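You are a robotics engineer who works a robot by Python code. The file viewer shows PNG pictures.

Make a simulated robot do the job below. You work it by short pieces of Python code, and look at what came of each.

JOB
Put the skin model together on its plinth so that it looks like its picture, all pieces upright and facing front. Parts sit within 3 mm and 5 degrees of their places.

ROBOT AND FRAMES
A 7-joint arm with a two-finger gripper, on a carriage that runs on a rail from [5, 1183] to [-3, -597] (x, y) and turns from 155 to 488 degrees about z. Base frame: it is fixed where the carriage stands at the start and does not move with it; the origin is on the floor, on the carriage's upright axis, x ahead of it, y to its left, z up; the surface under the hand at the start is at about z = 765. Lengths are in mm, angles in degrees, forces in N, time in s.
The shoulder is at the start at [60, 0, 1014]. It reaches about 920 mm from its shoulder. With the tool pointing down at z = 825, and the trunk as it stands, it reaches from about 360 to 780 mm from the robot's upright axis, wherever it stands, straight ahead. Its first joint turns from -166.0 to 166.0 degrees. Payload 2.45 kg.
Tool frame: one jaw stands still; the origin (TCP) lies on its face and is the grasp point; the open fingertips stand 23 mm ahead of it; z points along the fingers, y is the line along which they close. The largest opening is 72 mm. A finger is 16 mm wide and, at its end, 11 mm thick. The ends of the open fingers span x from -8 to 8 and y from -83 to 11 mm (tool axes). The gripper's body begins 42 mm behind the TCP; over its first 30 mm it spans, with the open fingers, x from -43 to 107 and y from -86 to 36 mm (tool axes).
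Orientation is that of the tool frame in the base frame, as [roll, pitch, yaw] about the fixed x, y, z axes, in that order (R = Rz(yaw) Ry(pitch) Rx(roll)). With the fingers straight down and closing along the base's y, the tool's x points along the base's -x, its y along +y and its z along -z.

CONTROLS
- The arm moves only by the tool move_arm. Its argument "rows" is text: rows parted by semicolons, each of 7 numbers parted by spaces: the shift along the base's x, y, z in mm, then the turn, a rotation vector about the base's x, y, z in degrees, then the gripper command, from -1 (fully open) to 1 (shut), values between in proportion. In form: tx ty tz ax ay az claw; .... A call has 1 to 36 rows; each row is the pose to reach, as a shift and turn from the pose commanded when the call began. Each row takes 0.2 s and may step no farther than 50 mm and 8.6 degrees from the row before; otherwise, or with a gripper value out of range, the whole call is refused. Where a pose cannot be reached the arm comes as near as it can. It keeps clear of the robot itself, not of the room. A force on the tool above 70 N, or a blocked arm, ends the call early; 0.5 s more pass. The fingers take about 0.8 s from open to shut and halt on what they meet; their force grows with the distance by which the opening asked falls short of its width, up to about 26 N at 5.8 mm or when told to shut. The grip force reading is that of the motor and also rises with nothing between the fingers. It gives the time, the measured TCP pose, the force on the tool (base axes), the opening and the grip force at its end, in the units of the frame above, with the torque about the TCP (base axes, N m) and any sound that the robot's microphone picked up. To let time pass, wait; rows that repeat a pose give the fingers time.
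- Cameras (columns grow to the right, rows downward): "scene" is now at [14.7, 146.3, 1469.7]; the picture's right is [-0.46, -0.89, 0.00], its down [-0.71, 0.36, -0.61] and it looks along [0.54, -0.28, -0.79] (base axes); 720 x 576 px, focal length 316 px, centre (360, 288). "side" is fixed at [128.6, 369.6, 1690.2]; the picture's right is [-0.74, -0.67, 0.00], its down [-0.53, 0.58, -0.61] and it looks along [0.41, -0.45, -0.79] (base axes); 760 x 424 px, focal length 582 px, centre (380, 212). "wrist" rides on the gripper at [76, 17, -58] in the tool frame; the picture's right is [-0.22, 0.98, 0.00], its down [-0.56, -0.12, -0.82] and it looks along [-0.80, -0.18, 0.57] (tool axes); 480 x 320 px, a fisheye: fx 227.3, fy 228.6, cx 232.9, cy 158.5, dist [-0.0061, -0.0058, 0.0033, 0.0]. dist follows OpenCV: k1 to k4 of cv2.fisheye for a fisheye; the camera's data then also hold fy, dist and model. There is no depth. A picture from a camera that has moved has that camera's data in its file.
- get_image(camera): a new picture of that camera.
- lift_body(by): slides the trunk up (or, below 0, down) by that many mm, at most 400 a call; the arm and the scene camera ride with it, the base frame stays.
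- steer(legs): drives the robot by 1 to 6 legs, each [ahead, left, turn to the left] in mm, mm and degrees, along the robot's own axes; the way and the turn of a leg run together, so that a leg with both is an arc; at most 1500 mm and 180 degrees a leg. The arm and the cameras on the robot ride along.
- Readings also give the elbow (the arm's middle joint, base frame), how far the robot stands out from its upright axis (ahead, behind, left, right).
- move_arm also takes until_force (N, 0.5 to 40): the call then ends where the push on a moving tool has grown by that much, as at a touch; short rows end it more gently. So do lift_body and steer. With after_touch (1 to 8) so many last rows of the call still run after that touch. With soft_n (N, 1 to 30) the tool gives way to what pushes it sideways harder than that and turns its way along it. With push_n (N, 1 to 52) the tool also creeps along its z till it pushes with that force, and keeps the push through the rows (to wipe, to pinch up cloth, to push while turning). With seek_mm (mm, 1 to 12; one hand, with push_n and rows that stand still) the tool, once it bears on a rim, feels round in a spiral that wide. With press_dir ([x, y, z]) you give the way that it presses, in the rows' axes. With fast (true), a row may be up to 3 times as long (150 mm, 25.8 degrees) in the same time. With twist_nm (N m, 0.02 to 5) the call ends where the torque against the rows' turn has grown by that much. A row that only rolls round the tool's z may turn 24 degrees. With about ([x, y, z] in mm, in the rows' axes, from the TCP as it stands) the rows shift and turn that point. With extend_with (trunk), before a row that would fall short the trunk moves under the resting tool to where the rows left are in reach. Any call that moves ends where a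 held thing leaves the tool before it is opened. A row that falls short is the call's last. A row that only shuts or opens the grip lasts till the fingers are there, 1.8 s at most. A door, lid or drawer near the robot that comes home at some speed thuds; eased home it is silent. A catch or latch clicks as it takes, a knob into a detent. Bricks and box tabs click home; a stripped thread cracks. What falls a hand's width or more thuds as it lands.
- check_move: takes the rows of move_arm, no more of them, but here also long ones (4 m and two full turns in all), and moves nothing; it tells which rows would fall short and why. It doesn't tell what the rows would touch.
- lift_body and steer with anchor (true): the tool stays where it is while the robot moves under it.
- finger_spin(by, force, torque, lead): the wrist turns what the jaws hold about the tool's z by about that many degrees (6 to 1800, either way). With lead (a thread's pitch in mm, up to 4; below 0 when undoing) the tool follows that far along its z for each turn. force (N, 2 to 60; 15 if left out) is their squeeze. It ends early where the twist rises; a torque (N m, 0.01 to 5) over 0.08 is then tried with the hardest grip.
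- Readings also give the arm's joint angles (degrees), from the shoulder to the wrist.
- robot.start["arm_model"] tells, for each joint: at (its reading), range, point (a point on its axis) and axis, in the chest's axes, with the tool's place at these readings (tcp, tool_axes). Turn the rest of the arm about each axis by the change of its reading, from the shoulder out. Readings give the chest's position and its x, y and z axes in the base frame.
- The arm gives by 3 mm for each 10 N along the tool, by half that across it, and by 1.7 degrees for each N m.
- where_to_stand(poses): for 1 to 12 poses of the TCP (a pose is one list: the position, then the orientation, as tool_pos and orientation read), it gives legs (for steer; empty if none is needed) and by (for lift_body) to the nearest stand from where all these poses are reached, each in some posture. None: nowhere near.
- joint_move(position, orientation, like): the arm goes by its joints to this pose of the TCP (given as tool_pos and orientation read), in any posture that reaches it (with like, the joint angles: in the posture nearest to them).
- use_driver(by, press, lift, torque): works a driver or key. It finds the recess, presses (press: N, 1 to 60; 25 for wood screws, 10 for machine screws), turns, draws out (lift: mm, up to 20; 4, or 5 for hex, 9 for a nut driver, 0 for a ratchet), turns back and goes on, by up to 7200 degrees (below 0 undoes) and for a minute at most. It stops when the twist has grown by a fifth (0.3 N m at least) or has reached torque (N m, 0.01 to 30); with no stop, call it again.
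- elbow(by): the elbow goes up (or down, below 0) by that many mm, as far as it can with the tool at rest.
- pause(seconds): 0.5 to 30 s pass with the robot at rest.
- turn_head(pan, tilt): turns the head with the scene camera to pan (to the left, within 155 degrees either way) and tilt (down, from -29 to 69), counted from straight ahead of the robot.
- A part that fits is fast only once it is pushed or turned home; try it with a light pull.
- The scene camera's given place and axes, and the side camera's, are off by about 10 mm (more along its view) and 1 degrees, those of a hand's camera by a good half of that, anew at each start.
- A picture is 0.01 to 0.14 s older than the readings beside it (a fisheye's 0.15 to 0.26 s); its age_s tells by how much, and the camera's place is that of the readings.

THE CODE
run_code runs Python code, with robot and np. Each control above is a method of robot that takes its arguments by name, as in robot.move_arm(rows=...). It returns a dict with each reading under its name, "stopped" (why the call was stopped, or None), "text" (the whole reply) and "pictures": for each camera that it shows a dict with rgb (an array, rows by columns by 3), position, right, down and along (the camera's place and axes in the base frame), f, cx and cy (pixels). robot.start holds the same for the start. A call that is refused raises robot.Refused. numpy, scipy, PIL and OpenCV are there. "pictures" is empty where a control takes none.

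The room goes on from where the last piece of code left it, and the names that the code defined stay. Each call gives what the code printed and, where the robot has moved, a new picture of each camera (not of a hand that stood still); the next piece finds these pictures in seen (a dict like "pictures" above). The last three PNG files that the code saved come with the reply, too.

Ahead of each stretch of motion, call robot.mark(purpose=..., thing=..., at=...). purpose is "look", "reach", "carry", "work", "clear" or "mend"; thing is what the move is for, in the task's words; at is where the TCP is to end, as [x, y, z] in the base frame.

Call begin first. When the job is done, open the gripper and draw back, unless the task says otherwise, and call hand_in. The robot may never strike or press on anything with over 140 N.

Request:
begin()

```text
The code runs in /workdir/runs/start0.
clock: 0.0
tool_pos: [375.4, -104.2, 1107.5]
orientation: [180.0, 0.0, -180.0]
ft_force: [-1.4, -0.1, 0.5]
moment: [-0.01, 0.0, -0.03]
finger_gap: 72.3
grip_force: 0.1
joint angles: [19.2, -0.9, 0.9, 121.3, -19.3, 70.0, -37.6]
elbow: [88.0, -9.1, 1420.2]
trunk travel left (down, up): [-497.0, 93.0]
robot x, y, heading: [-0.4, 1.8, -0.2]
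stands out: [437.0, 228.0, 1393.0, 808.0]
chest position: [-0.4, 0.3, 1014.5]
chest axes: [[1.0, 0.0, 0.0], [0.0, 1.0, 0.0], [0.0, 0.0, 1.0]]
head pan, tilt: [-27.1, 52.4]
at 0 s; pictures: scene, wrist, side
```

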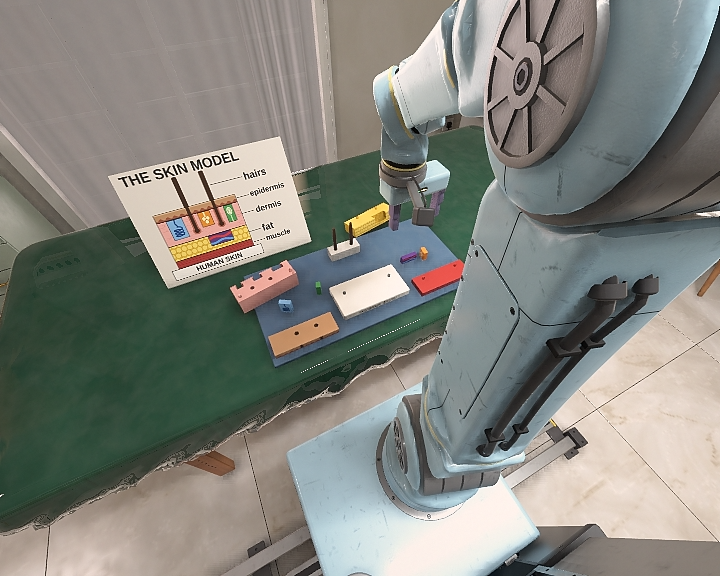

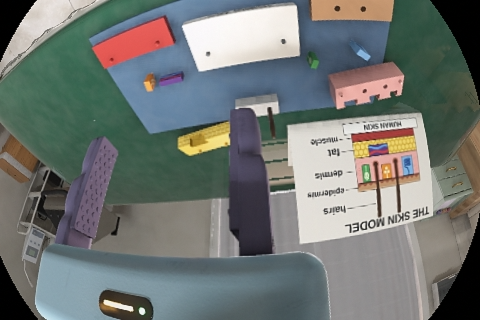

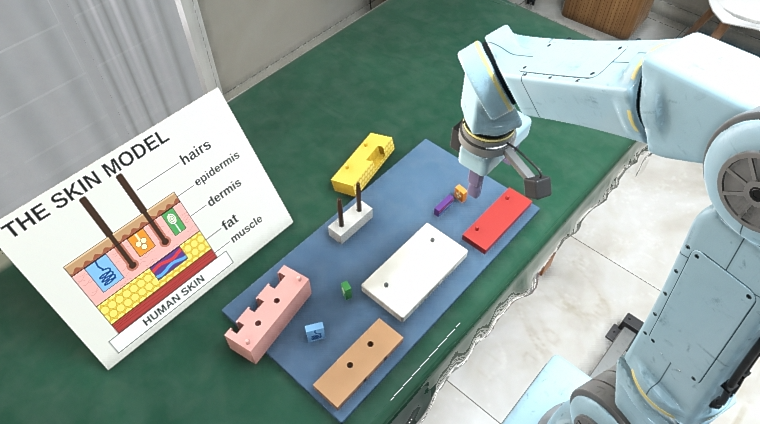

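```python
from PIL import Image
import cv2, json
print(robot.start.keys())
print(robot.start['arm_model'])
P=robot.start['pictures']
for k,v in P.items():
    print(k,{a:(b if a!='rgb' else b.shape) for a,b in v.items()})
def crop(pic,box,s,name):
    im=Image.fromarray(pic['rgb'] if isinstance(pic,dict) else pic).crop(box)
    im=im.resize((int(im.width*s),int(im.height*s)),Image.LANCZOS); im.save(name)
crop(P['side'],(0,80,300,380),4,'a.png')
crop(P['side'],(210,120,550,424),4,'b.png')
crop(P['scene'],(210,190,480,380),5,'c.png')
```

```text
dict_keys(['stopped', 'text', 'clock', 'tool_pos', 'orientation', 'ft_force', 'moment', 'finger_gap', 'grip_force', 'joint angles', 'elbow', 'trunk travel left (down, up)', 'robot x, y, heading', 'stands out', 'chest position', 'chest axes', 'head pan, tilt', 'pictures', 'arm_model'])
{'at': [19.24, -0.92, 0.94, 121.33, -19.29, 70.03, -37.62], 'range': [[-164.0, 164.0], [-84.0, 118.0], [-147.0, 147.0], [2.0, 147.0], [-164.0, 164.0], [-164.0, 164.0], [-172.0, 172.0]], 'point': [[60.0, 0.0, -168.4], [60.0, 0.0, 0.0], [58.2, 0.7, 121.7], [90.2, -9.9, 406.4], [193.5, -44.0, 387.0], [374.0, -103.8, 275.4], [374.0, -103.7, 205.4]], 'axis': [[0.0, 0.0, -1.0], [0.3296, 0.9441, 0.0], [-0.0152, 0.0053, 0.9999], [0.314, 0.9494, -0.0003], [0.8188, -0.2709, -0.5062], [0.5287, 0.6859, -0.5001], [0.0001, 0.0, -1.0]], 'slides': [False, False, False, False, False, False, False], 'tcp': [374.0, -103.7, 93.8], 'tool_axes': [[-1.0, 0.0001, -0.0001], [0.0001, 1.0, 0.0], [0.0001, 0.0, -1.0]]}
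scene {'position': array([  14.7,  146.3, 1469.7]), 'right': array([-0.4555, -0.8903,  0.    ]), 'down': array([-0.7053,  0.3609, -0.6102]), 'along': array([ 0.5432, -0.2779, -0.7923]), 'f': 315.9, 'cx': 360.0, 'cy': 288.0, 'age_s': 0.018, 'rgb': (576, 720, 3)}
wrist {'position': array([ 298.3,  -86. , 1165.7]), 'right': array([ 2.170e-01,  9.762e-01, -1.000e-04]), 'down': array([ 0.5594, -0.1243,  0.8195]), 'along': array([ 0.8   , -0.1778, -0.5731]), 'f': 227.3, 'cx': 232.9, 'cy': 158.5, 'fy': 228.6, 'dist': array([-0.0061, -0.0058,  0.0033,  0.    ]), 'model': 'fisheye', 'age_s': 0.218, 'rgb': (320, 480, 3)}
side {'position': array([ 128.6,  369.6, 1690.2]), 'right': array([-0.7391, -0.6736,  0.    ]), 'down': array([-0.5319,  0.5836, -0.6136]), 'along': array([ 0.4133, -0.4535, -0.7896]), 'f': 582.5, 'cx': 380.0, 'cy': 212.0, 'age_s': 0.038, 'rgb': (424, 760, 3)}
at 0 s; pictures: a.png, b.png, c.png
```

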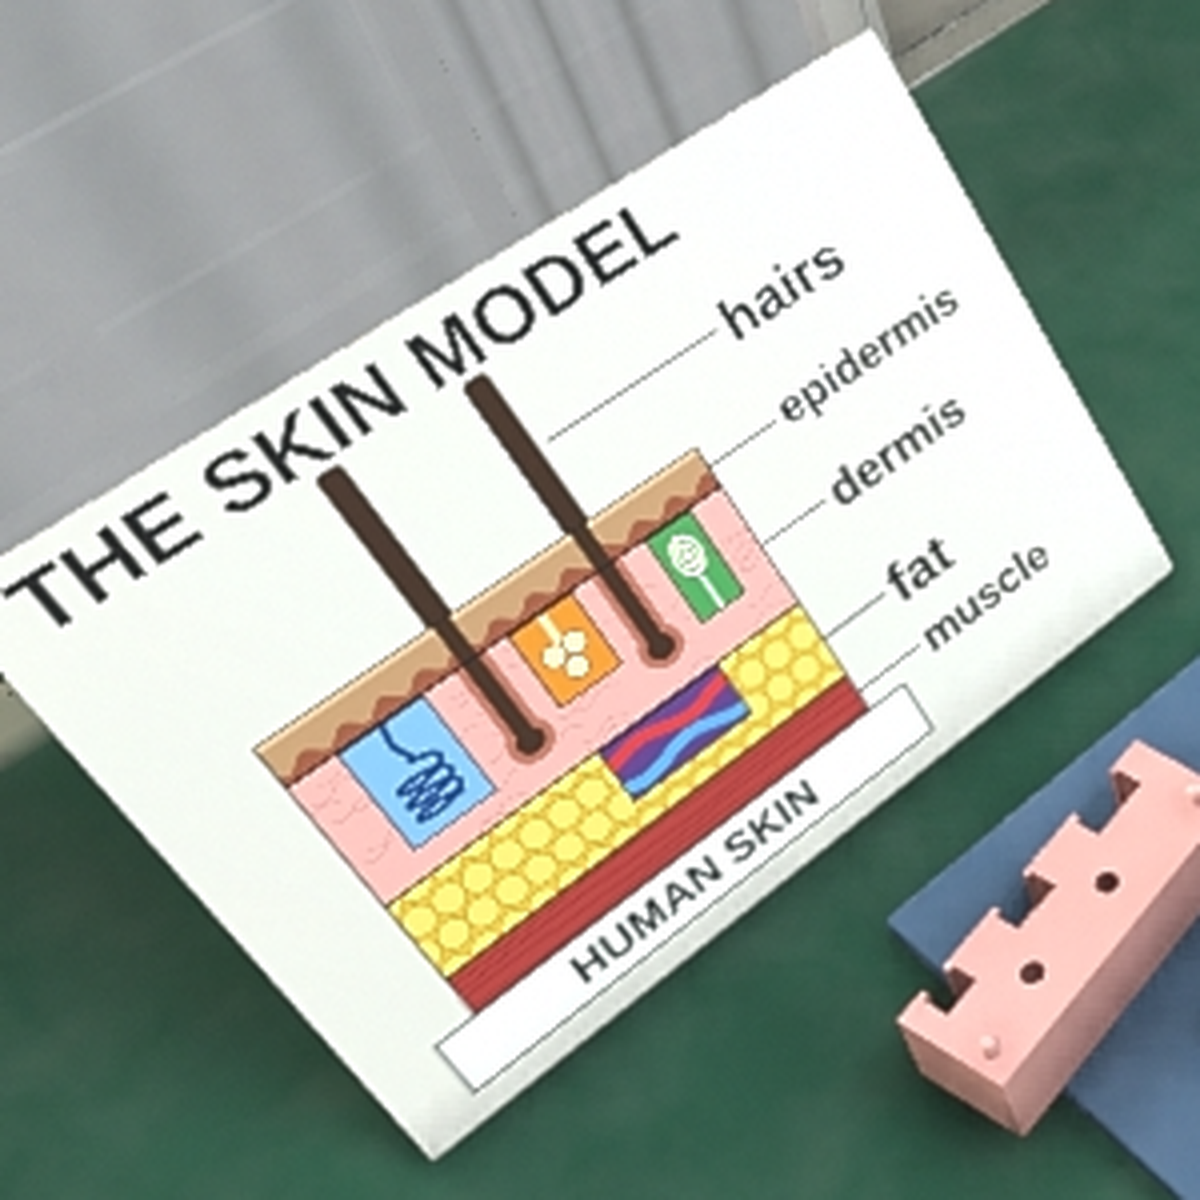

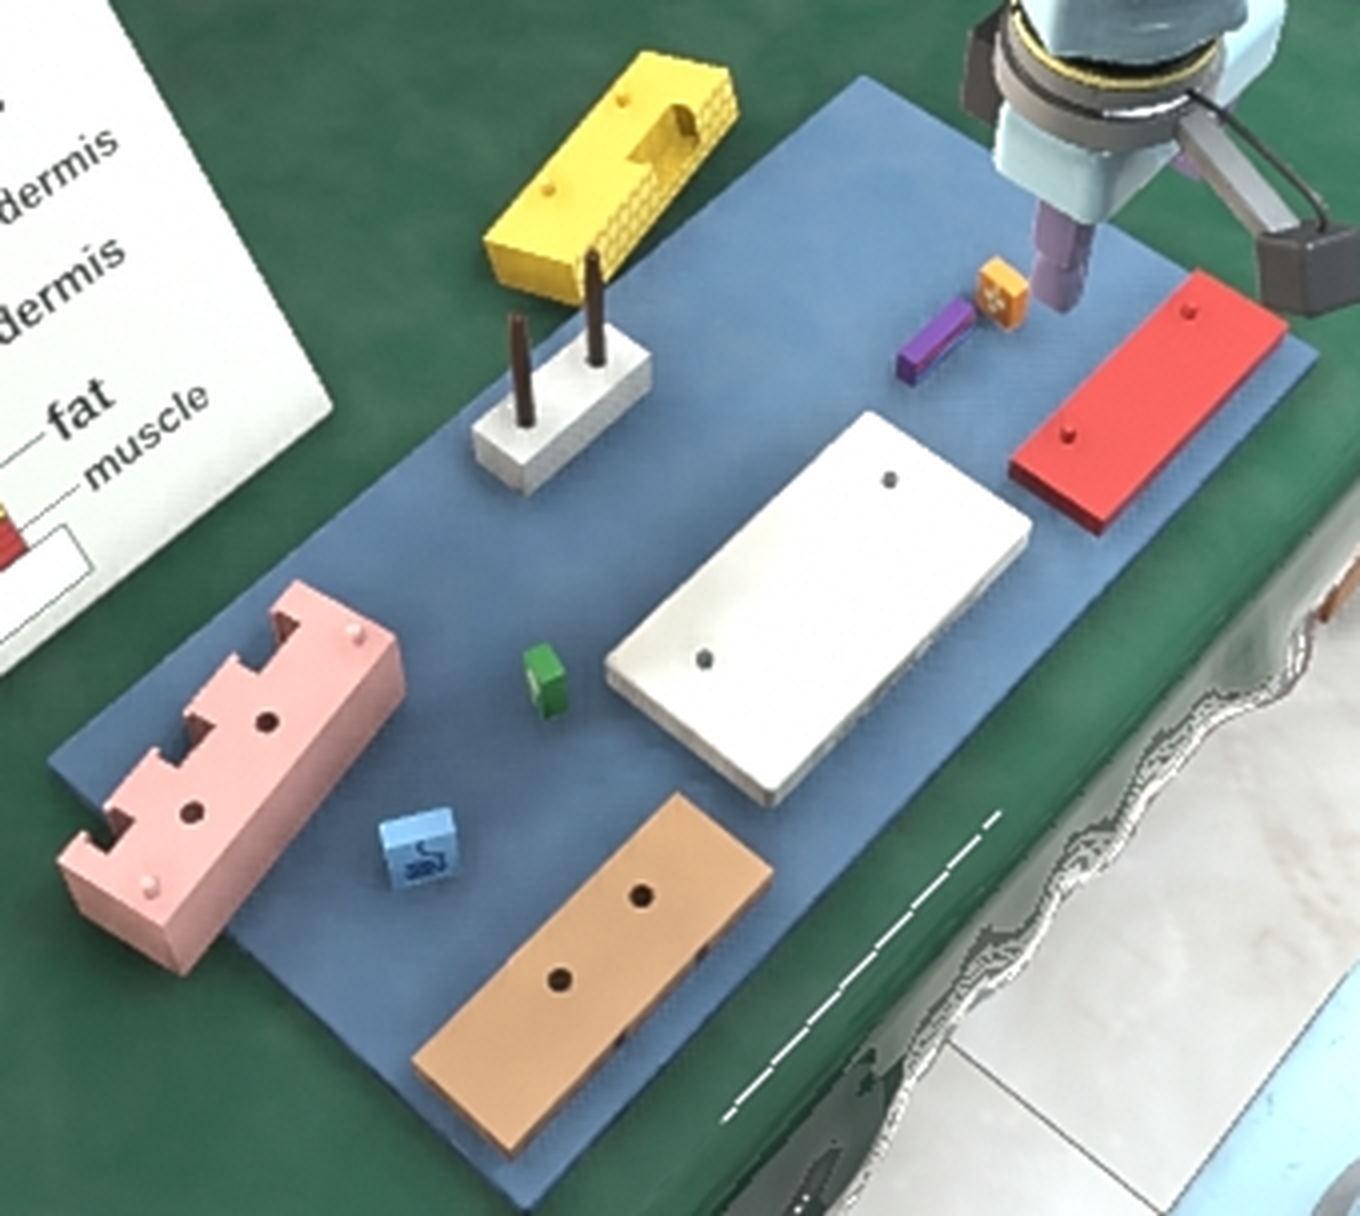

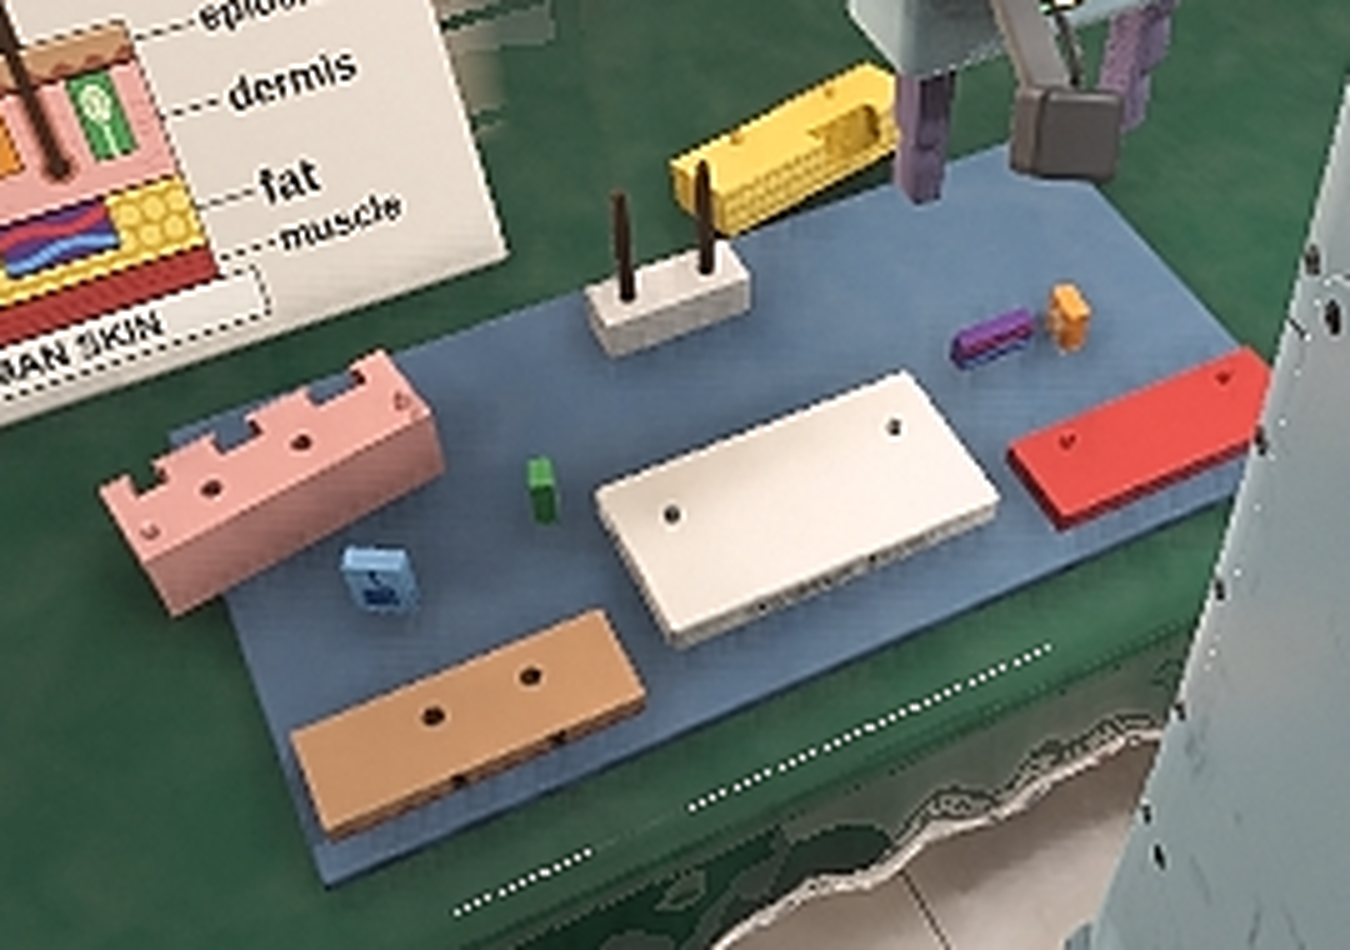

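```python
def avgpic(cam,n=8):
    acc=None
    for i in range(n):
        r=robot.get_image(camera=cam)
        p=r['pictures'][cam]
        acc=p['rgb'].astype(np.float32) if acc is None else acc+p['rgb']
    p=dict(p); p['rgbf']=acc/n; p['rgb']=np.clip(acc/n+0.5,0,255).astype(np.uint8)
    p['reply']={k:v for k,v in r.items() if k!='pictures'}
    return p
A0={c:avgpic(c,8) for c in ['scene','side','wrist']}
print(A0['wrist']['reply'])
crop(A0['wrist'],(70,0,260,170),7,'a.png')
crop(A0['wrist'],(230,0,440,250),5,'b.png')
crop(A0['side'],(310,120,550,290),6,'c.png')
```

```text
{'stopped': None, 'text': 'taken', 'taken': ''}
at 0 s; pictures: a.png, b.png, c.png
```

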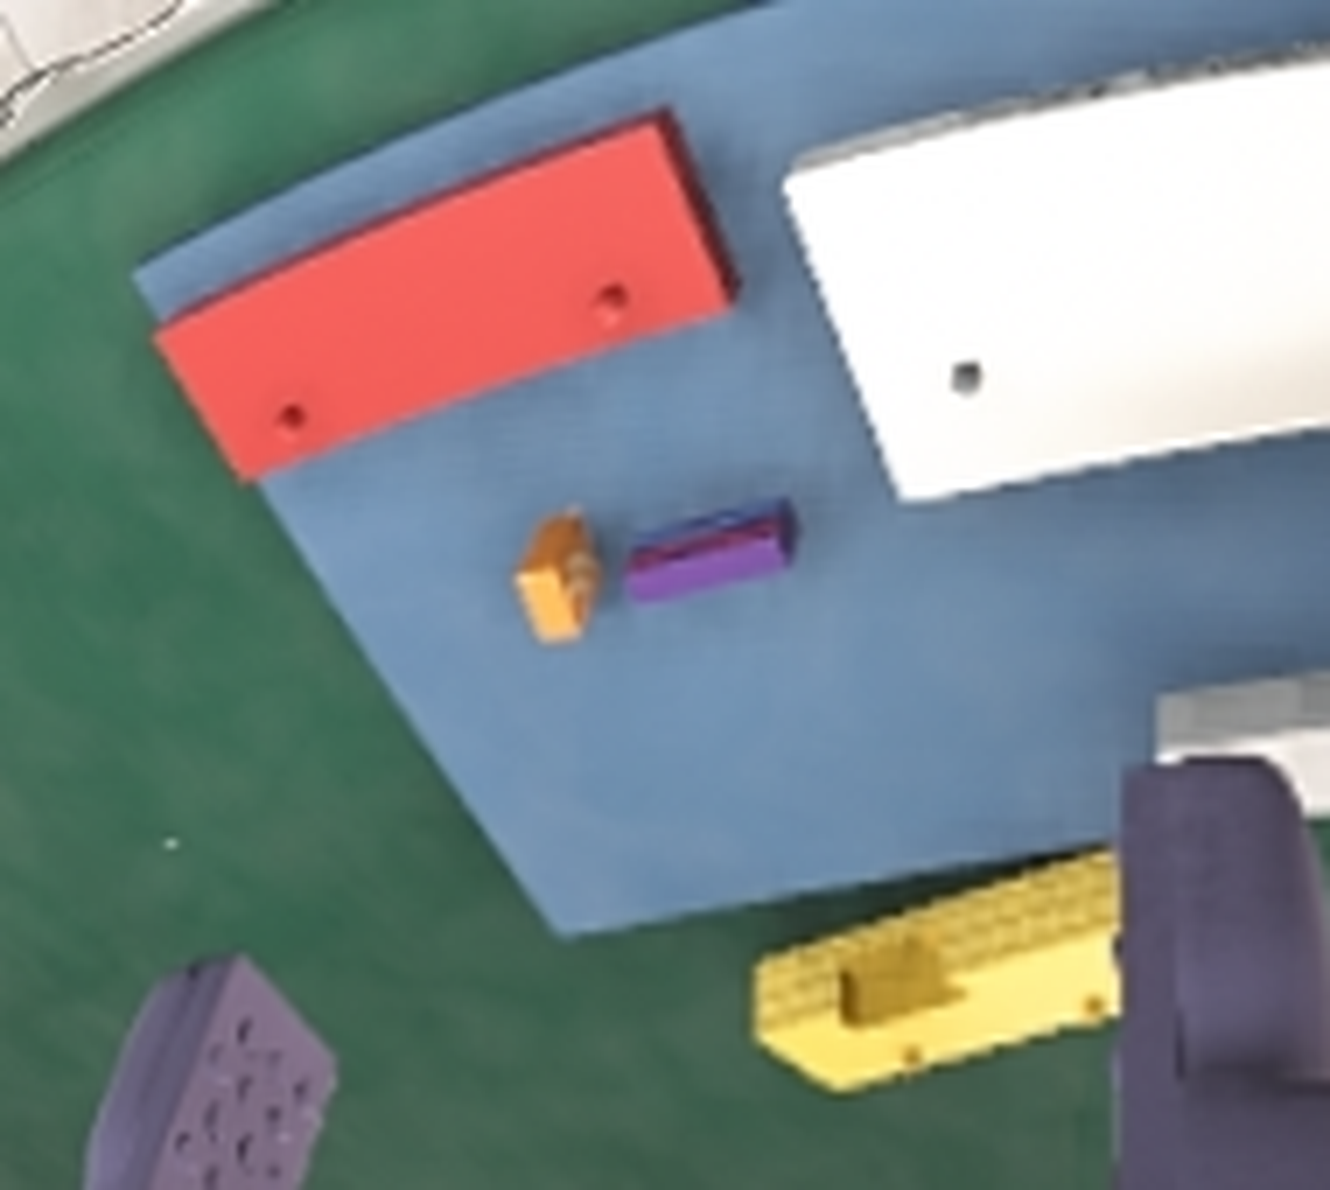

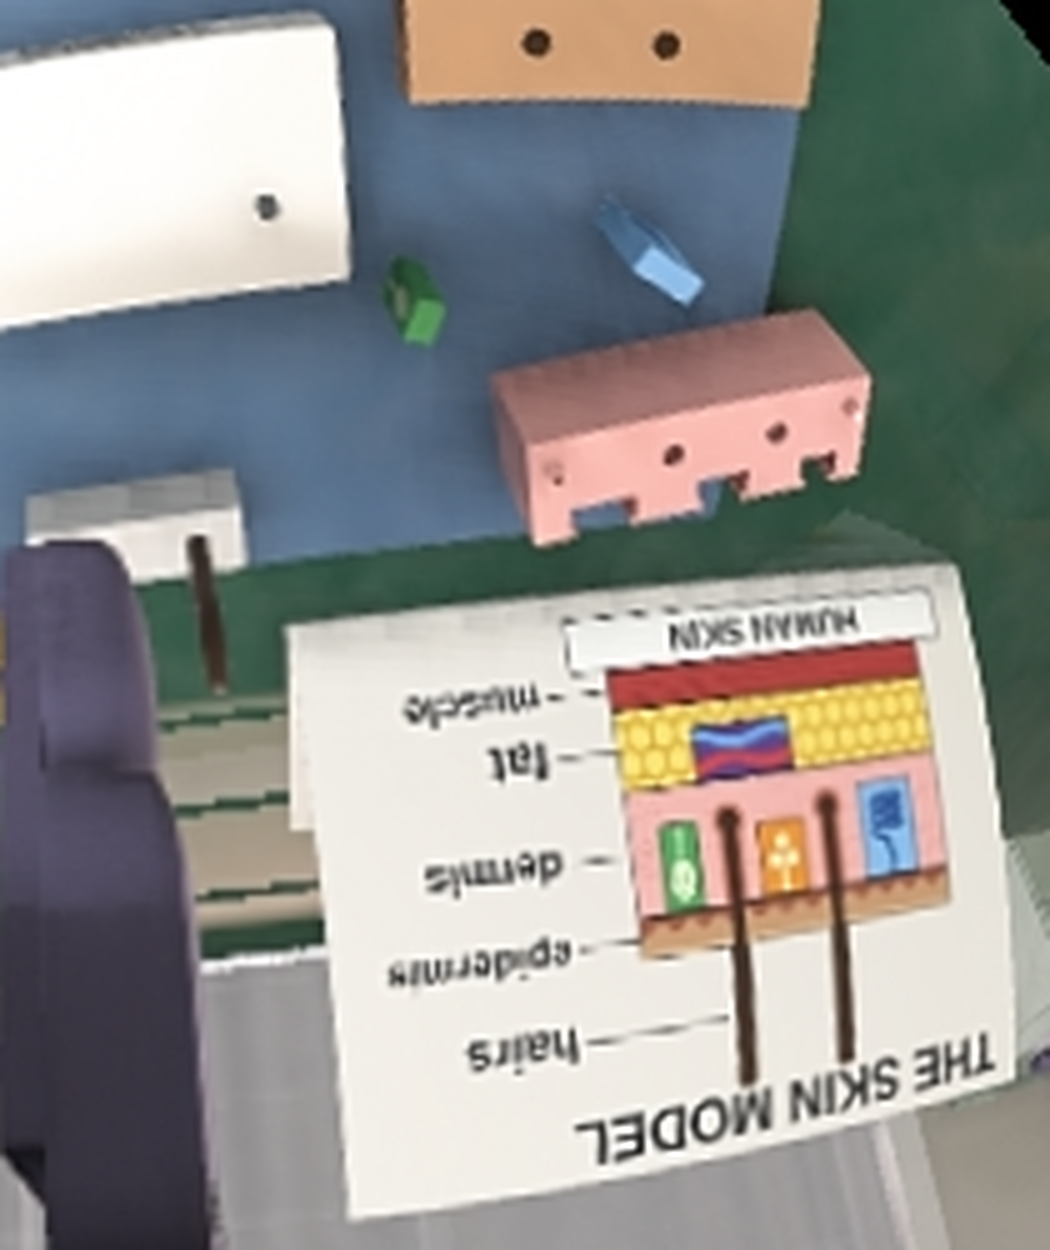

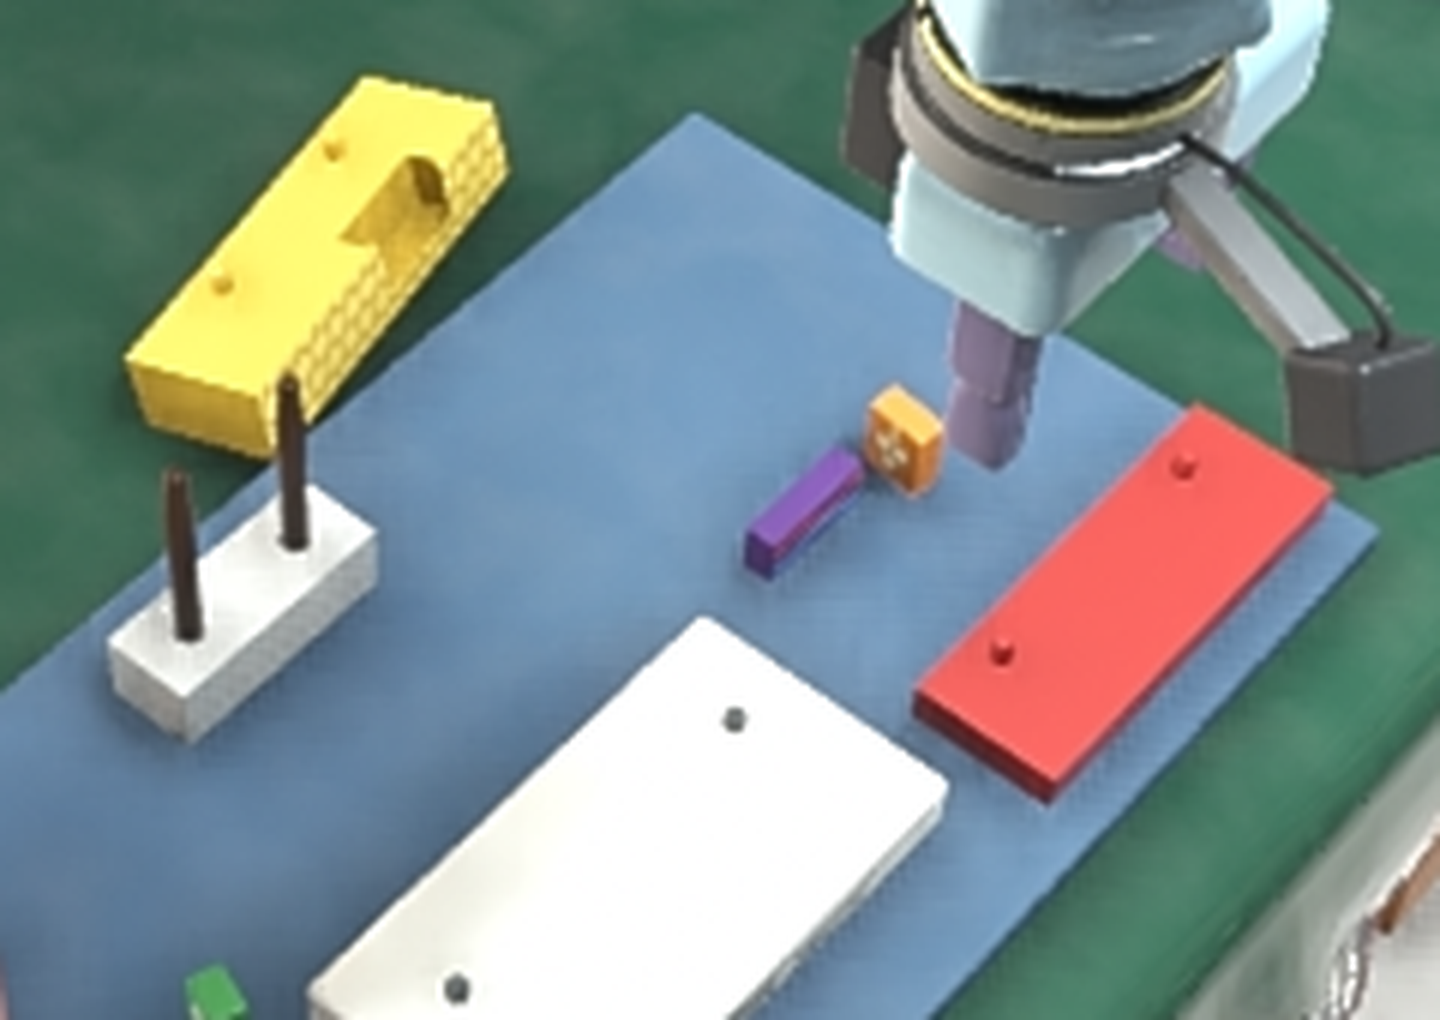

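```python
from scipy.spatial.transform import Rotation as Rot
from scipy.optimize import least_squares
from scipy import ndimage as ndi
np.set_printoptions(precision=2,suppress=True,linewidth=160)
def orth(R):
    U,_,Vt=np.linalg.svd(R); return U@Vt
class Cam:
    def __init__(s,p,R,pic):
        s.p=np.array(p,float); s.R=R; s.f=pic['f']; s.fy=pic.get('fy',pic['f']); s.cx=pic['cx']; s.cy=pic['cy']; s.k=pic.get('dist',None)
    def proj(s,X):
        c=(np.atleast_2d(X)-s.p)@s.R
        if s.k is None:
            return np.c_[s.cx+s.f*c[:,0]/c[:,2], s.cy+s.fy*c[:,1]/c[:,2]]
        r=np.hypot(c[:,0],c[:,1])+1e-12; th=np.arctan2(r,c[:,2]); k=s.k
        td=th*(1+k[0]*th**2+k[1]*th**4+k[2]*th**6+k[3]*th**8)
        return np.c_[s.cx+s.f*td*c[:,0]/r, s.cy+s.fy*td*c[:,1]/r]
    def ray(s,uv):
        uv=np.atleast_2d(np.array(uv,float)); x=(uv[:,0]-s.cx)/s.f; y=(uv[:,1]-s.cy)/s.fy
        if s.k is None: d=np.c_[x,y,np.ones_like(x)]
        else:
            td=np.hypot(x,y)+1e-12; th=td.copy(); k=s.k
            for i in range(10): th=td/(1+k[0]*th**2+k[1]*th**4+k[2]*th**6+k[3]*th**8)
            d=np.c_[np.sin(th)*x/td,np.sin(th)*y/td,np.cos(th)]
        d=d@s.R.T; return d/np.linalg.norm(d,axis=1)[:,None]
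    def onz(s,uv,z):
        d=s.ray(uv); return s.p+d*((z-s.p[2])/d[:,2])[:,None]
def mkcam(pic,d=np.zeros(6)):
    if '_R' not in pic: pic['_R']=orth(np.c_[pic['right'],pic['down'],pic['along']])
    R=pic['_R']
    return Cam(pic['position']+R@d[:3], R@Rot.from_rotvec(np.radians(d[3:6])).as_matrix(), pic)
S=lambda u,v:(210+u/4,120+v/4); C=lambda u,v:(210+u/5,190+v/5); Wa=lambda u,v:(70+u/7,v/7); Wb=lambda u,v:(230+u/5,v/5)
obs={
'pl_BL':dict(side=S(603,660),scene=C(594,492),wrist=Wb(351,278)),
'pl_BR':dict(side=S(870,408),scene=C(906,369),wrist=Wa(902,502)),
'pl_FR':dict(side=S(1033,520),scene=C(1000,497),wrist=Wa(782,180)),
'pl_FL':dict(side=S(770,795),scene=C(673,632),wrist=Wb(333,24)),
'pl_pL':dict(side=S(704,658),scene=C(672,514),wrist=Wb(267,206)),
'pl_pR':dict(side=S(889,479),scene=C(894,427),wrist=Wa(966,378)),
'r_BL':dict(side=S(1009,462),scene=C(1008,444),wrist=Wa(731,303)),
'r_BR':dict(side=S(1197,268),scene=C(1250,347),wrist=Wa(245,484)),
'r_FR':dict(side=S(1290,325),wrist=Wa(153,340)),
'r_FL':dict(side=S(1098,520),scene=C(1064,515),wrist=Wa(657,120)),
't_BL':dict(side=S(412,1062),scene=C(291,733),wrist=Wb(808,106)),
't_BR':dict(side=S(678,792),scene=C(603,608),wrist=Wb(410,101)),
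't_FR':dict(side=S(774,872),scene=C(646,688)),
't_FL':dict(side=S(510,1147),scene=C(329,829)),
't_hL':dict(side=S(560,979),scene=C(434,716),wrist=Wb(666,45)),
't_hR':dict(side=S(641,895),scene=C(531,676),wrist=Wb(537,43)),
'p_1':dict(side=S(58,860),scene=C(99,487),wrist=Wb(858,473)),
'p_2':dict(side=S(297,579),scene=C(384,349),wrist=Wb(535,547)),
'p_3':dict(side=S(395,637),scene=C(431,408),wrist=Wb(527,444)),
'p_4':dict(side=S(163,920),scene=C(138,560),wrist=Wb(872,377)),
'p_h1':dict(side=S(192,812),scene=C(211,488),wrist=Wb(777,432)),
'p_h2':dict(side=S(267,721),scene=C(302,442),wrist=Wb(674,454)),
'p_b4':dict(side=S(183,977),scene=C(175,617),wrist=Wb(815,309)),
'p_b3':dict(side=S(405,690),scene=C(444,468),wrist=Wb(491,376)),
'y_BL':dict(side=S(483,237),scene=C(670,160)),
'y_BR':dict(side=S(641,51),scene=C(868,62),wrist=Wa(838,1093)),
'y_FR':dict(side=S(728,66),wrist=Wa(755,1040)),
'y_FL':dict(side=S(573,262),scene=C(718,200)),
'y_bFR':dict(side=S(741,112),wrist=Wa(755,962)),
'm_BR':dict(side=S(863,74),wrist=Wa(562,938)),
'm_FR':dict(side=S(1319,352),wrist=Wa(132,274)),
'm_FL':dict(side=S(525,1208),scene=C(328,885)),
'h_FL':dict(side=S(522,463),scene=C(607,326),wrist=Wb(241,506)),
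'h_BL':dict(side=S(472,428),scene=C(585,288),wrist=Wb(248,565)),
'hairL_b':dict(side=S(526,422),scene=C(627,296),wrist=Wb(197,542)),
'hairL_t':dict(side=S(517,316),scene=C(618,192),wrist=Wb(219,689)),
'hairR_b':dict(side=S(597,361),scene=C(706,268)),
'hairR_t':dict(side=S(592,252),scene=C(703,163)),
}
names=list(obs); cn=['side','scene','wrist']
def tri(cams,uvs):
    A=np.zeros((3,3)); b=np.zeros(3)
    for c,uv in zip(cams,uvs):
        d=c.ray(uv)[0]; M=np.eye(3)-np.outer(d,d); A+=M; b+=M@c.p
    return np.linalg.solve(A,b)
X0=np.array([tri([mkcam(A0[c]) for c in obs[n]],list(obs[n].values())) for n in names])
sig={'side':[6,6,10,.6,.6,.6],'scene':[6,6,10,.6,.6,.6],'wrist':[3,3,5,.35,.35,.35]}
def res(x):
    cams={c:mkcam(A0[c],x[6*i:6*i+6]) for i,c in enumerate(cn)}
    X=x[18:].reshape(-1,3); r=[]
    for n,Xi in zip(names,X):
        for c,uv in obs[n].items(): r+=list((cams[c].proj(Xi)[0]-uv)/0.4)
    for i,c in enumerate(cn): r+=list(x[6*i:6*i+6]/sig[c])
    Z=dict(zip(names,X[:,2]))
    for g in [['pl_BL','pl_BR','pl_FR','pl_FL'],['r_BL','r_BR','r_FR','r_FL'],['t_BL','t_BR','t_FR','t_FL','t_hL','t_hR'],['p_1','p_2','p_3','p_4','p_h1','p_h2'],['m_BR','m_FR','m_FL','p_b3','p_b4']]:
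        m=np.mean([Z[k] for k in g]); r+=[(Z[k]-m)/0.3 for k in g]
    r.append((Z['m_FR']-765)/5)
    return np.array(r)
sol=least_squares(res,np.r_[np.zeros(18),X0.ravel()],loss='soft_l1')
print(sol.x[:18].reshape(3,6), np.sqrt(np.mean(sol.fun**2)))
X=dict(zip(names,sol.x[18:].reshape(-1,3)))
for n,x0 in zip(names,X0): print(n,X[n],x0)
for a,b in [('pl_BL','pl_BR'),('pl_BL','pl_FL'),('pl_pL','pl_pR'),('r_BL','r_BR'),('r_BL','r_FL'),('t_BL','t_BR'),('t_BL','t_FL'),('p_1','p_2'),('p_2','p_3'),('t_hL','t_hR')]: print(a,b,np.linalg.norm(X[a]-X[b]))
D0={c:sol.x[6*i:6*i+6].copy() for i,c in enumerate(cn)}
```

```text
[[ -1.79  -2.77 -25.59   0.43   0.28   0.57]
 [ -2.18  -0.42   5.22  -0.16  -0.36  -0.43]
 [ -0.8   -2.91   1.85   0.22   0.    -0.21]] 0.6666980309214261
pl_BL [518.99  -9.45 790.51] [518.48  -9.22 790.11]
pl_BR [ 518.86 -203.59  790.53] [ 525.53 -208.57  777.98]
pl_FR [ 417.89 -202.74  790.52] [ 427.16 -212.98  766.79]
pl_FL [417.96  -9.08 790.47] [419.22  -9.23 787.14]
pl_pL [483.1  -39.05 794.91] [484.03 -39.2  792.29]
pl_pR [ 483.23 -174.26  794.21] [ 490.65 -179.93  778.73]
r_BL [ 450.81 -230.01  781.37] [ 461.88 -241.82  756.69]
r_BR [ 452.33 -396.89  781.35] [ 474.76 -435.99  730.45]
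r_FR [ 395.55 -397.02  781.36] [ 419.28 -451.95  704.18]
r_FL [ 396.81 -230.39  781.37] [ 405.51 -242.55  755.53]
t_BL [450.17 180.04 786.68] [448.06 178.56 791.68]
t_BR [450.07  16.08 786.69] [450.    16.12 786.36]
t_FR [393.86  16.9  786.69] [399.59  11.4  772.01]
t_FL [394.66 178.73 786.66] [395.68 175.84 779.86]
t_hL [429.02 114.22 786.68] [427.89 113.82 789.47]
t_hR [429.21  63.46 786.67] [428.77  63.48 787.5 ]
p_1 [610.05 225.52 821.76] [603.18 222.38 830.11]
p_2 [638.9   64.23 821.73] [632.87  63.69 827.46]
p_3 [583.39  55.5  821.67] [580.31  55.04 825.3 ]
p_4 [556.01 215.05 821.81] [550.74 213.32 829.57]
p_h1 [584.99 173.55 821.69] [580.2  171.75 827.21]
p_h2 [593.85 123.05 821.72] [588.87 122.01 827.24]
p_b4 [555.54 215.54 770.16] [550.88 213.   777.16]
p_b3 [585.74  55.06 770.21] [581.5   55.12 775.58]
y_BL [ 742.32 -157.07  791.03] [ 744.92 -160.88  780.36]
y_BR [ 776.44 -318.78  788.66] [ 767.2  -313.57  794.8 ]
y_FR [ 722.54 -330.82  801.59] [ 715.44 -318.61  806.06]
y_FL [ 683.19 -164.19  808.63] [ 692.75 -172.47  786.6 ]
y_bFR [ 713.37 -332.07  770.54] [ 709.03 -321.89  772.63]
m_BR [ 681.36 -402.13  770.15] [ 674.29 -387.25  776.64]
m_FR [ 377.08 -400.47  770.14] [ 382.01 -400.83  759.72]
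m_FL [377.57 188.68 770.13] [379.35 185.51 760.62]
h_FL [620.01 -61.13 798.2 ] [617.24 -60.44 800.16]
h_BL [653.33 -60.49 798.89] [648.88 -59.64 802.6 ]
hairL_b [637.17 -81.37 797.26] [634.05 -80.47 799.67]
hairL_t [636.53 -81.17 880.03] [631.43 -79.63 883.76]
hairR_b [ 636.19 -131.76  798.88] [ 641.8  -137.62  784.55]
hairR_t [ 637.3  -132.9   879.41] [ 640.95 -137.2   868.17]
pl_BL pl_BR 194.14071545879764
pl_BL pl_FL 101.02414716208023
pl_pL pl_pR 135.20631731603154
r_BL r_BR 166.89132417264068
r_BL r_FL 53.998137786082005
t_BL t_BR 163.9587241798462
t_BL t_FL 55.521658363177224
p_1 p_2 163.85562908654956
p_2 p_3 56.19364270796846
t_hL t_hR 50.75350269454775
at 0 s; pictures: none, as the robot has not moved
```

```python
from PIL import ImageDraw
# rectify picture card (side cam): model outline corners
src=np.float32([[252/4,80+750/4],[696/4,80+448/4],[869/4,80+712/4],[477/4,80+1015/4]])-0.5
Hh=112
dst=np.float32([[0,0],[165,0],[165,Hh],[0,Hh]])*5+np.float32([120,450])
Hm=cv2.getPerspectiveTransform(src,dst)
Image.fromarray(cv2.warpPerspective(A0['side']['rgb'],Hm,(1100,1200),flags=cv2.INTER_CUBIC)).save('a.png')
def ortho(pic,cam,cen,yaw,z,hw=(100,45),s=6,grid=10):
    # image right = local -y, image up = local +x
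    u=(np.arange(int(2*hw[0]*s))+.5)/s-hw[0]; v=(np.arange(int(2*hw[1]*s))+.5)/s-hw[1]
    U,V=np.meshgrid(u,v); lx=-V; ly=-U; c,sn=np.cos(np.radians(yaw)),np.sin(np.radians(yaw))
    Xw=np.c_[(cen[0]+c*lx-sn*ly).ravel(),(cen[1]+sn*lx+c*ly).ravel(),np.full(U.size,z)]
    uv=(cam.proj(Xw)-0.5).astype(np.float32)
    im=cv2.remap(pic['rgb'],uv[:,0].reshape(U.shape),uv[:,1].reshape(U.shape),cv2.INTER_CUBIC)
    if grid:
        for gx in np.arange(-(hw[0]//grid)*grid,hw[0]+1,grid):
            for gy in np.arange(-(hw[1]//grid)*grid,hw[1]+1,grid):
                cv2.circle(im,(int((gx+hw[0])*s),int((gy+hw[1])*s)),3 if (gx==0 and gy==0) else 1,(0,255,255),-1)
    return im
cs=mkcam(A0['side'],D0['side']); cw=mkcam(A0['wrist'],D0['wrist']); cc=mkcam(A0['scene'],D0['scene'])
Image.fromarray(np.vstack([ortho(A0[k],c,(597,140),10.2,821.7,hw=(100,38),s=6) for k,c in [('side',cs),('scene',cc),('wrist',cw)]])).save('b.png')
Image.fromarray(np.vstack([ortho(A0['side'],cs,(424,-313),0,781.4,hw=(100,38)),ortho(A0['side'],cs,(729,-243),11,797,hw=(100,45)),ortho(A0['side'],cs,(422,98),0,786.7,hw=(100,38))])).save('c.png')
```

```text
at 0 s; pictures: a.png, b.png, c.png
```

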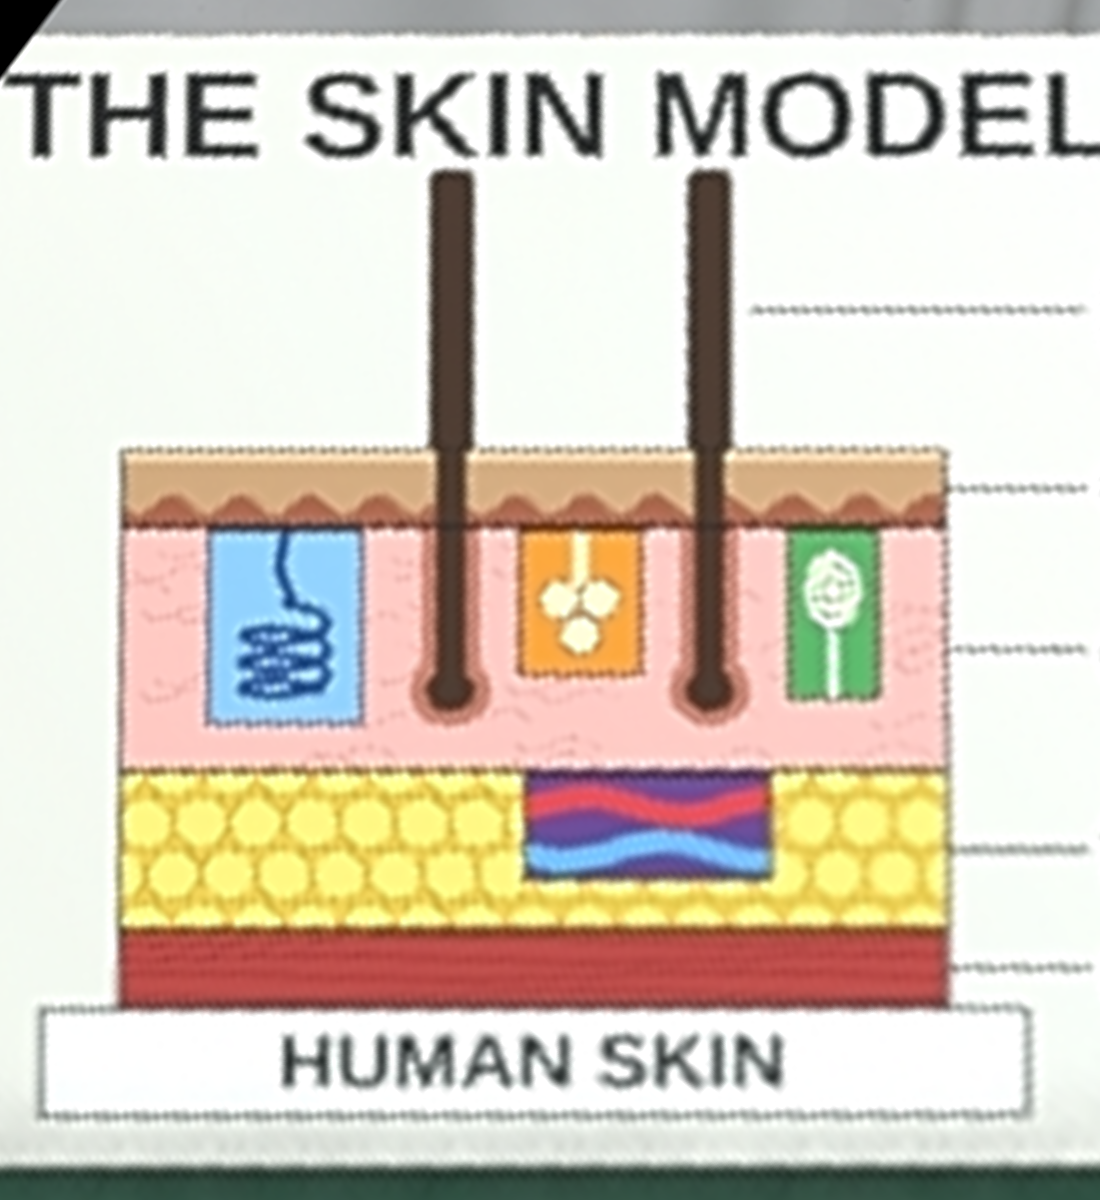

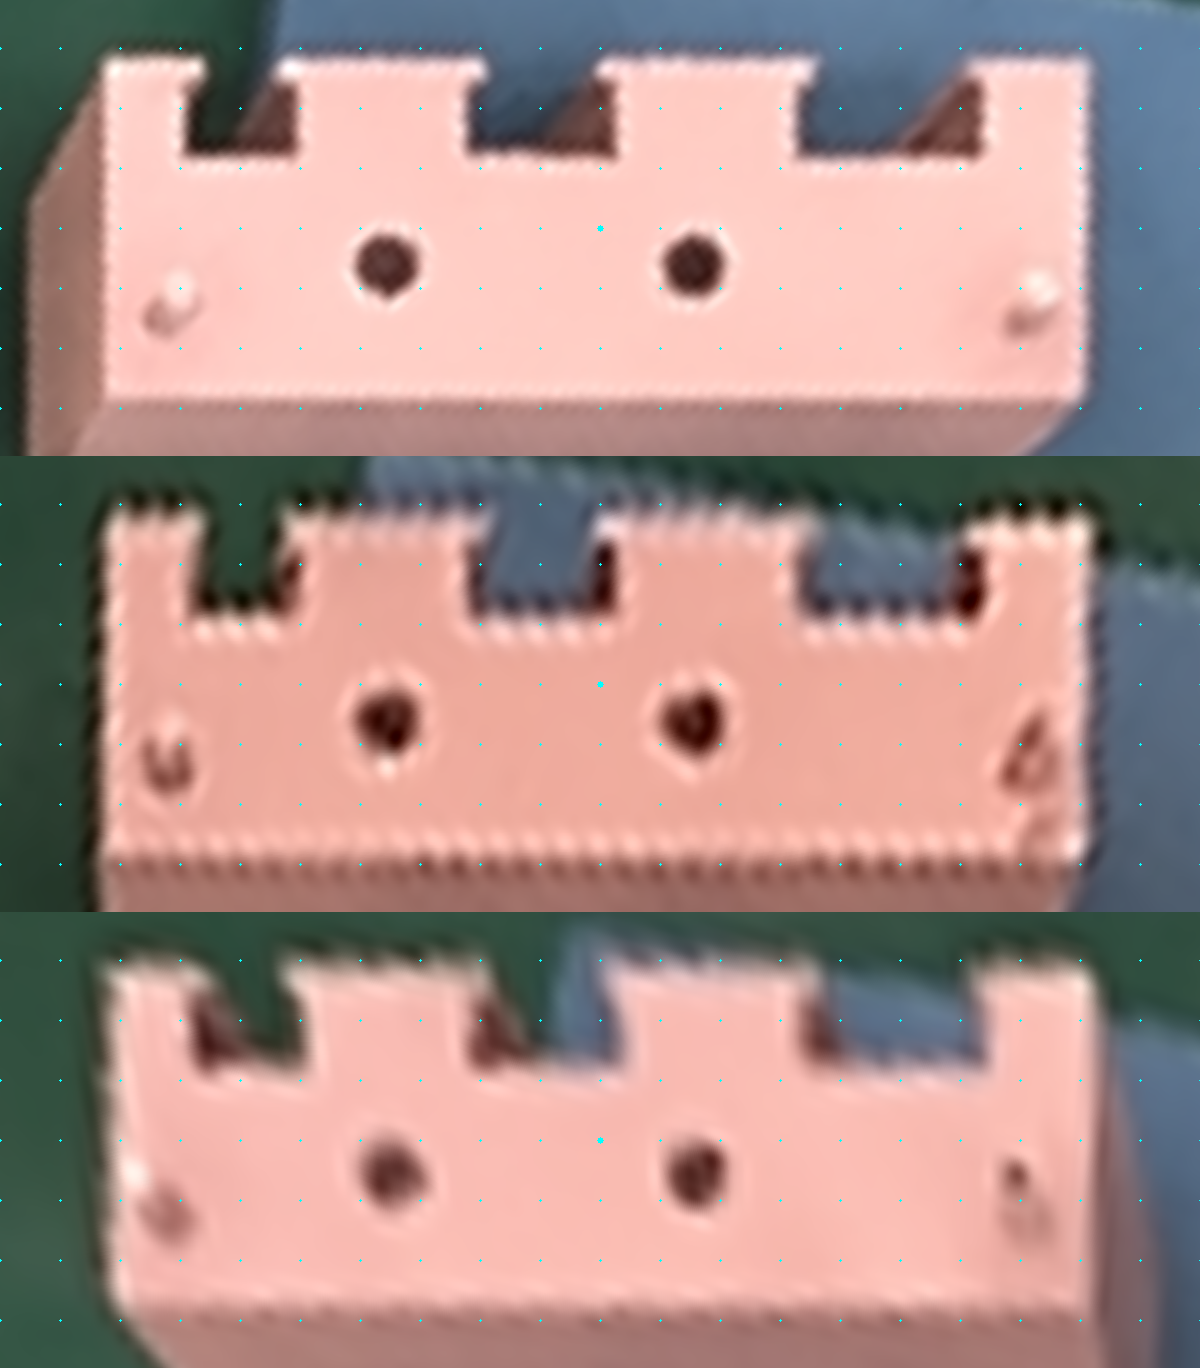

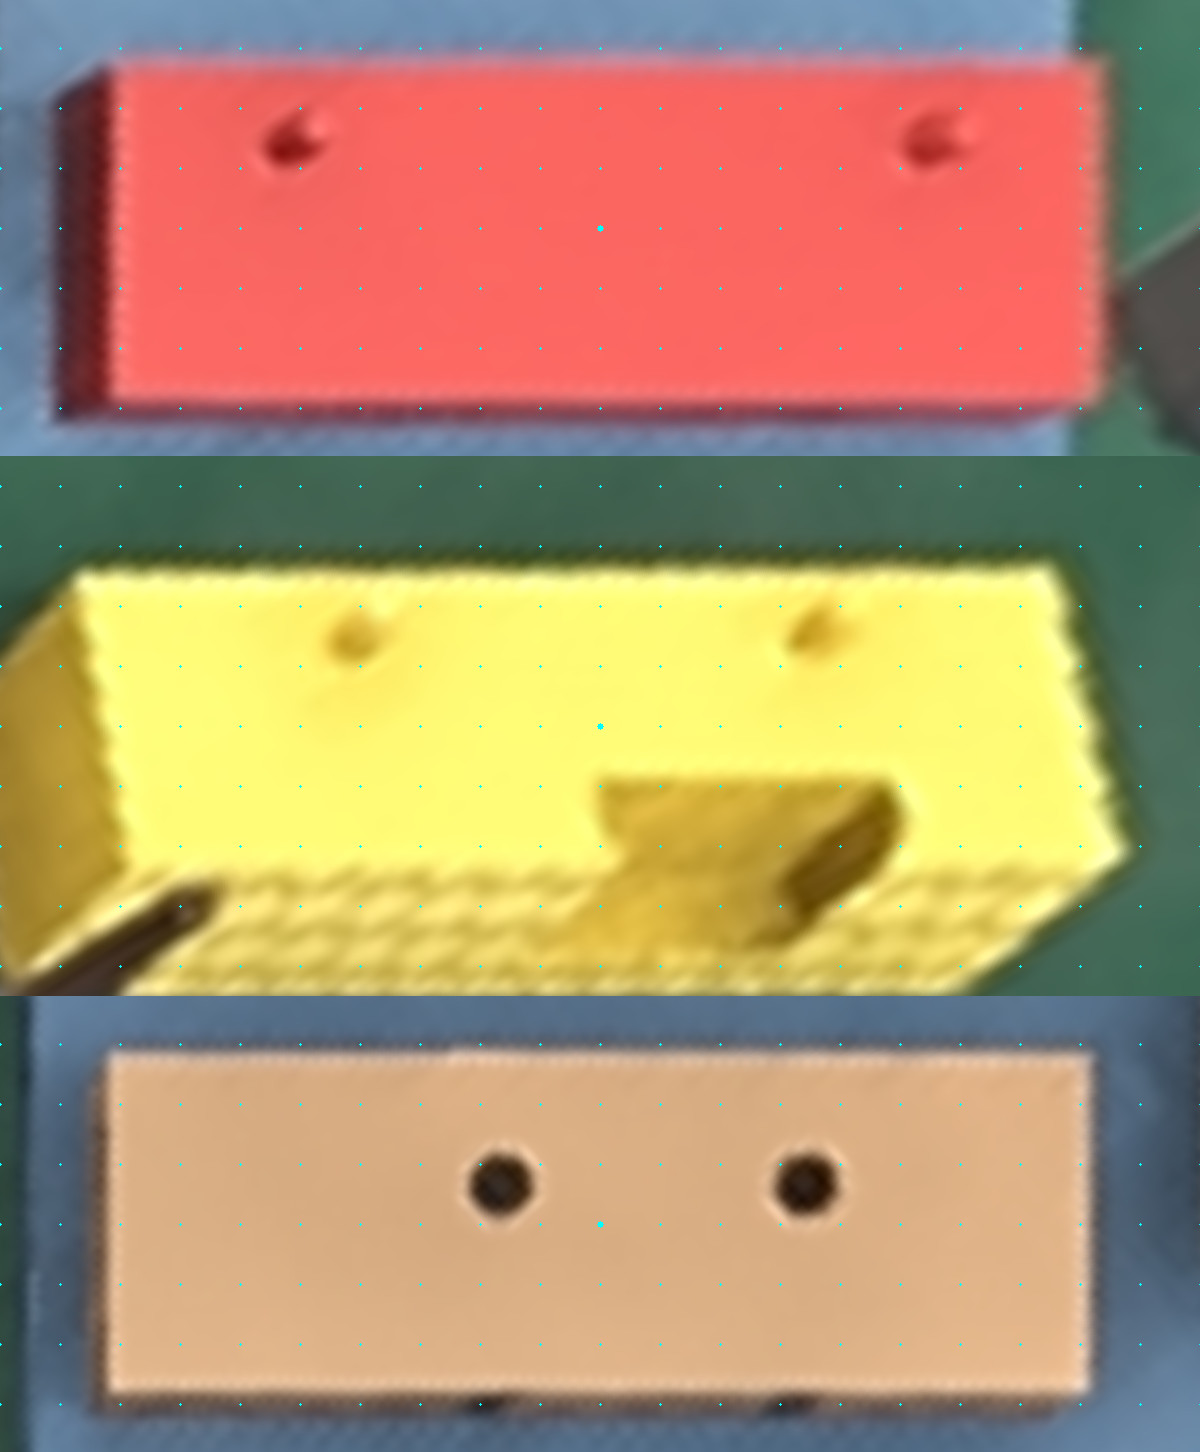

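```python
crop(A0['side'],(320,120,410,210),12,'a.png')
crop(A0['scene'],(335,190,405,245),16,'b.png')
crop(A0['wrist'],(168,110,240,165),16,'c.png')
```

```text
at 0 s; pictures: a.png, b.png, c.png
```

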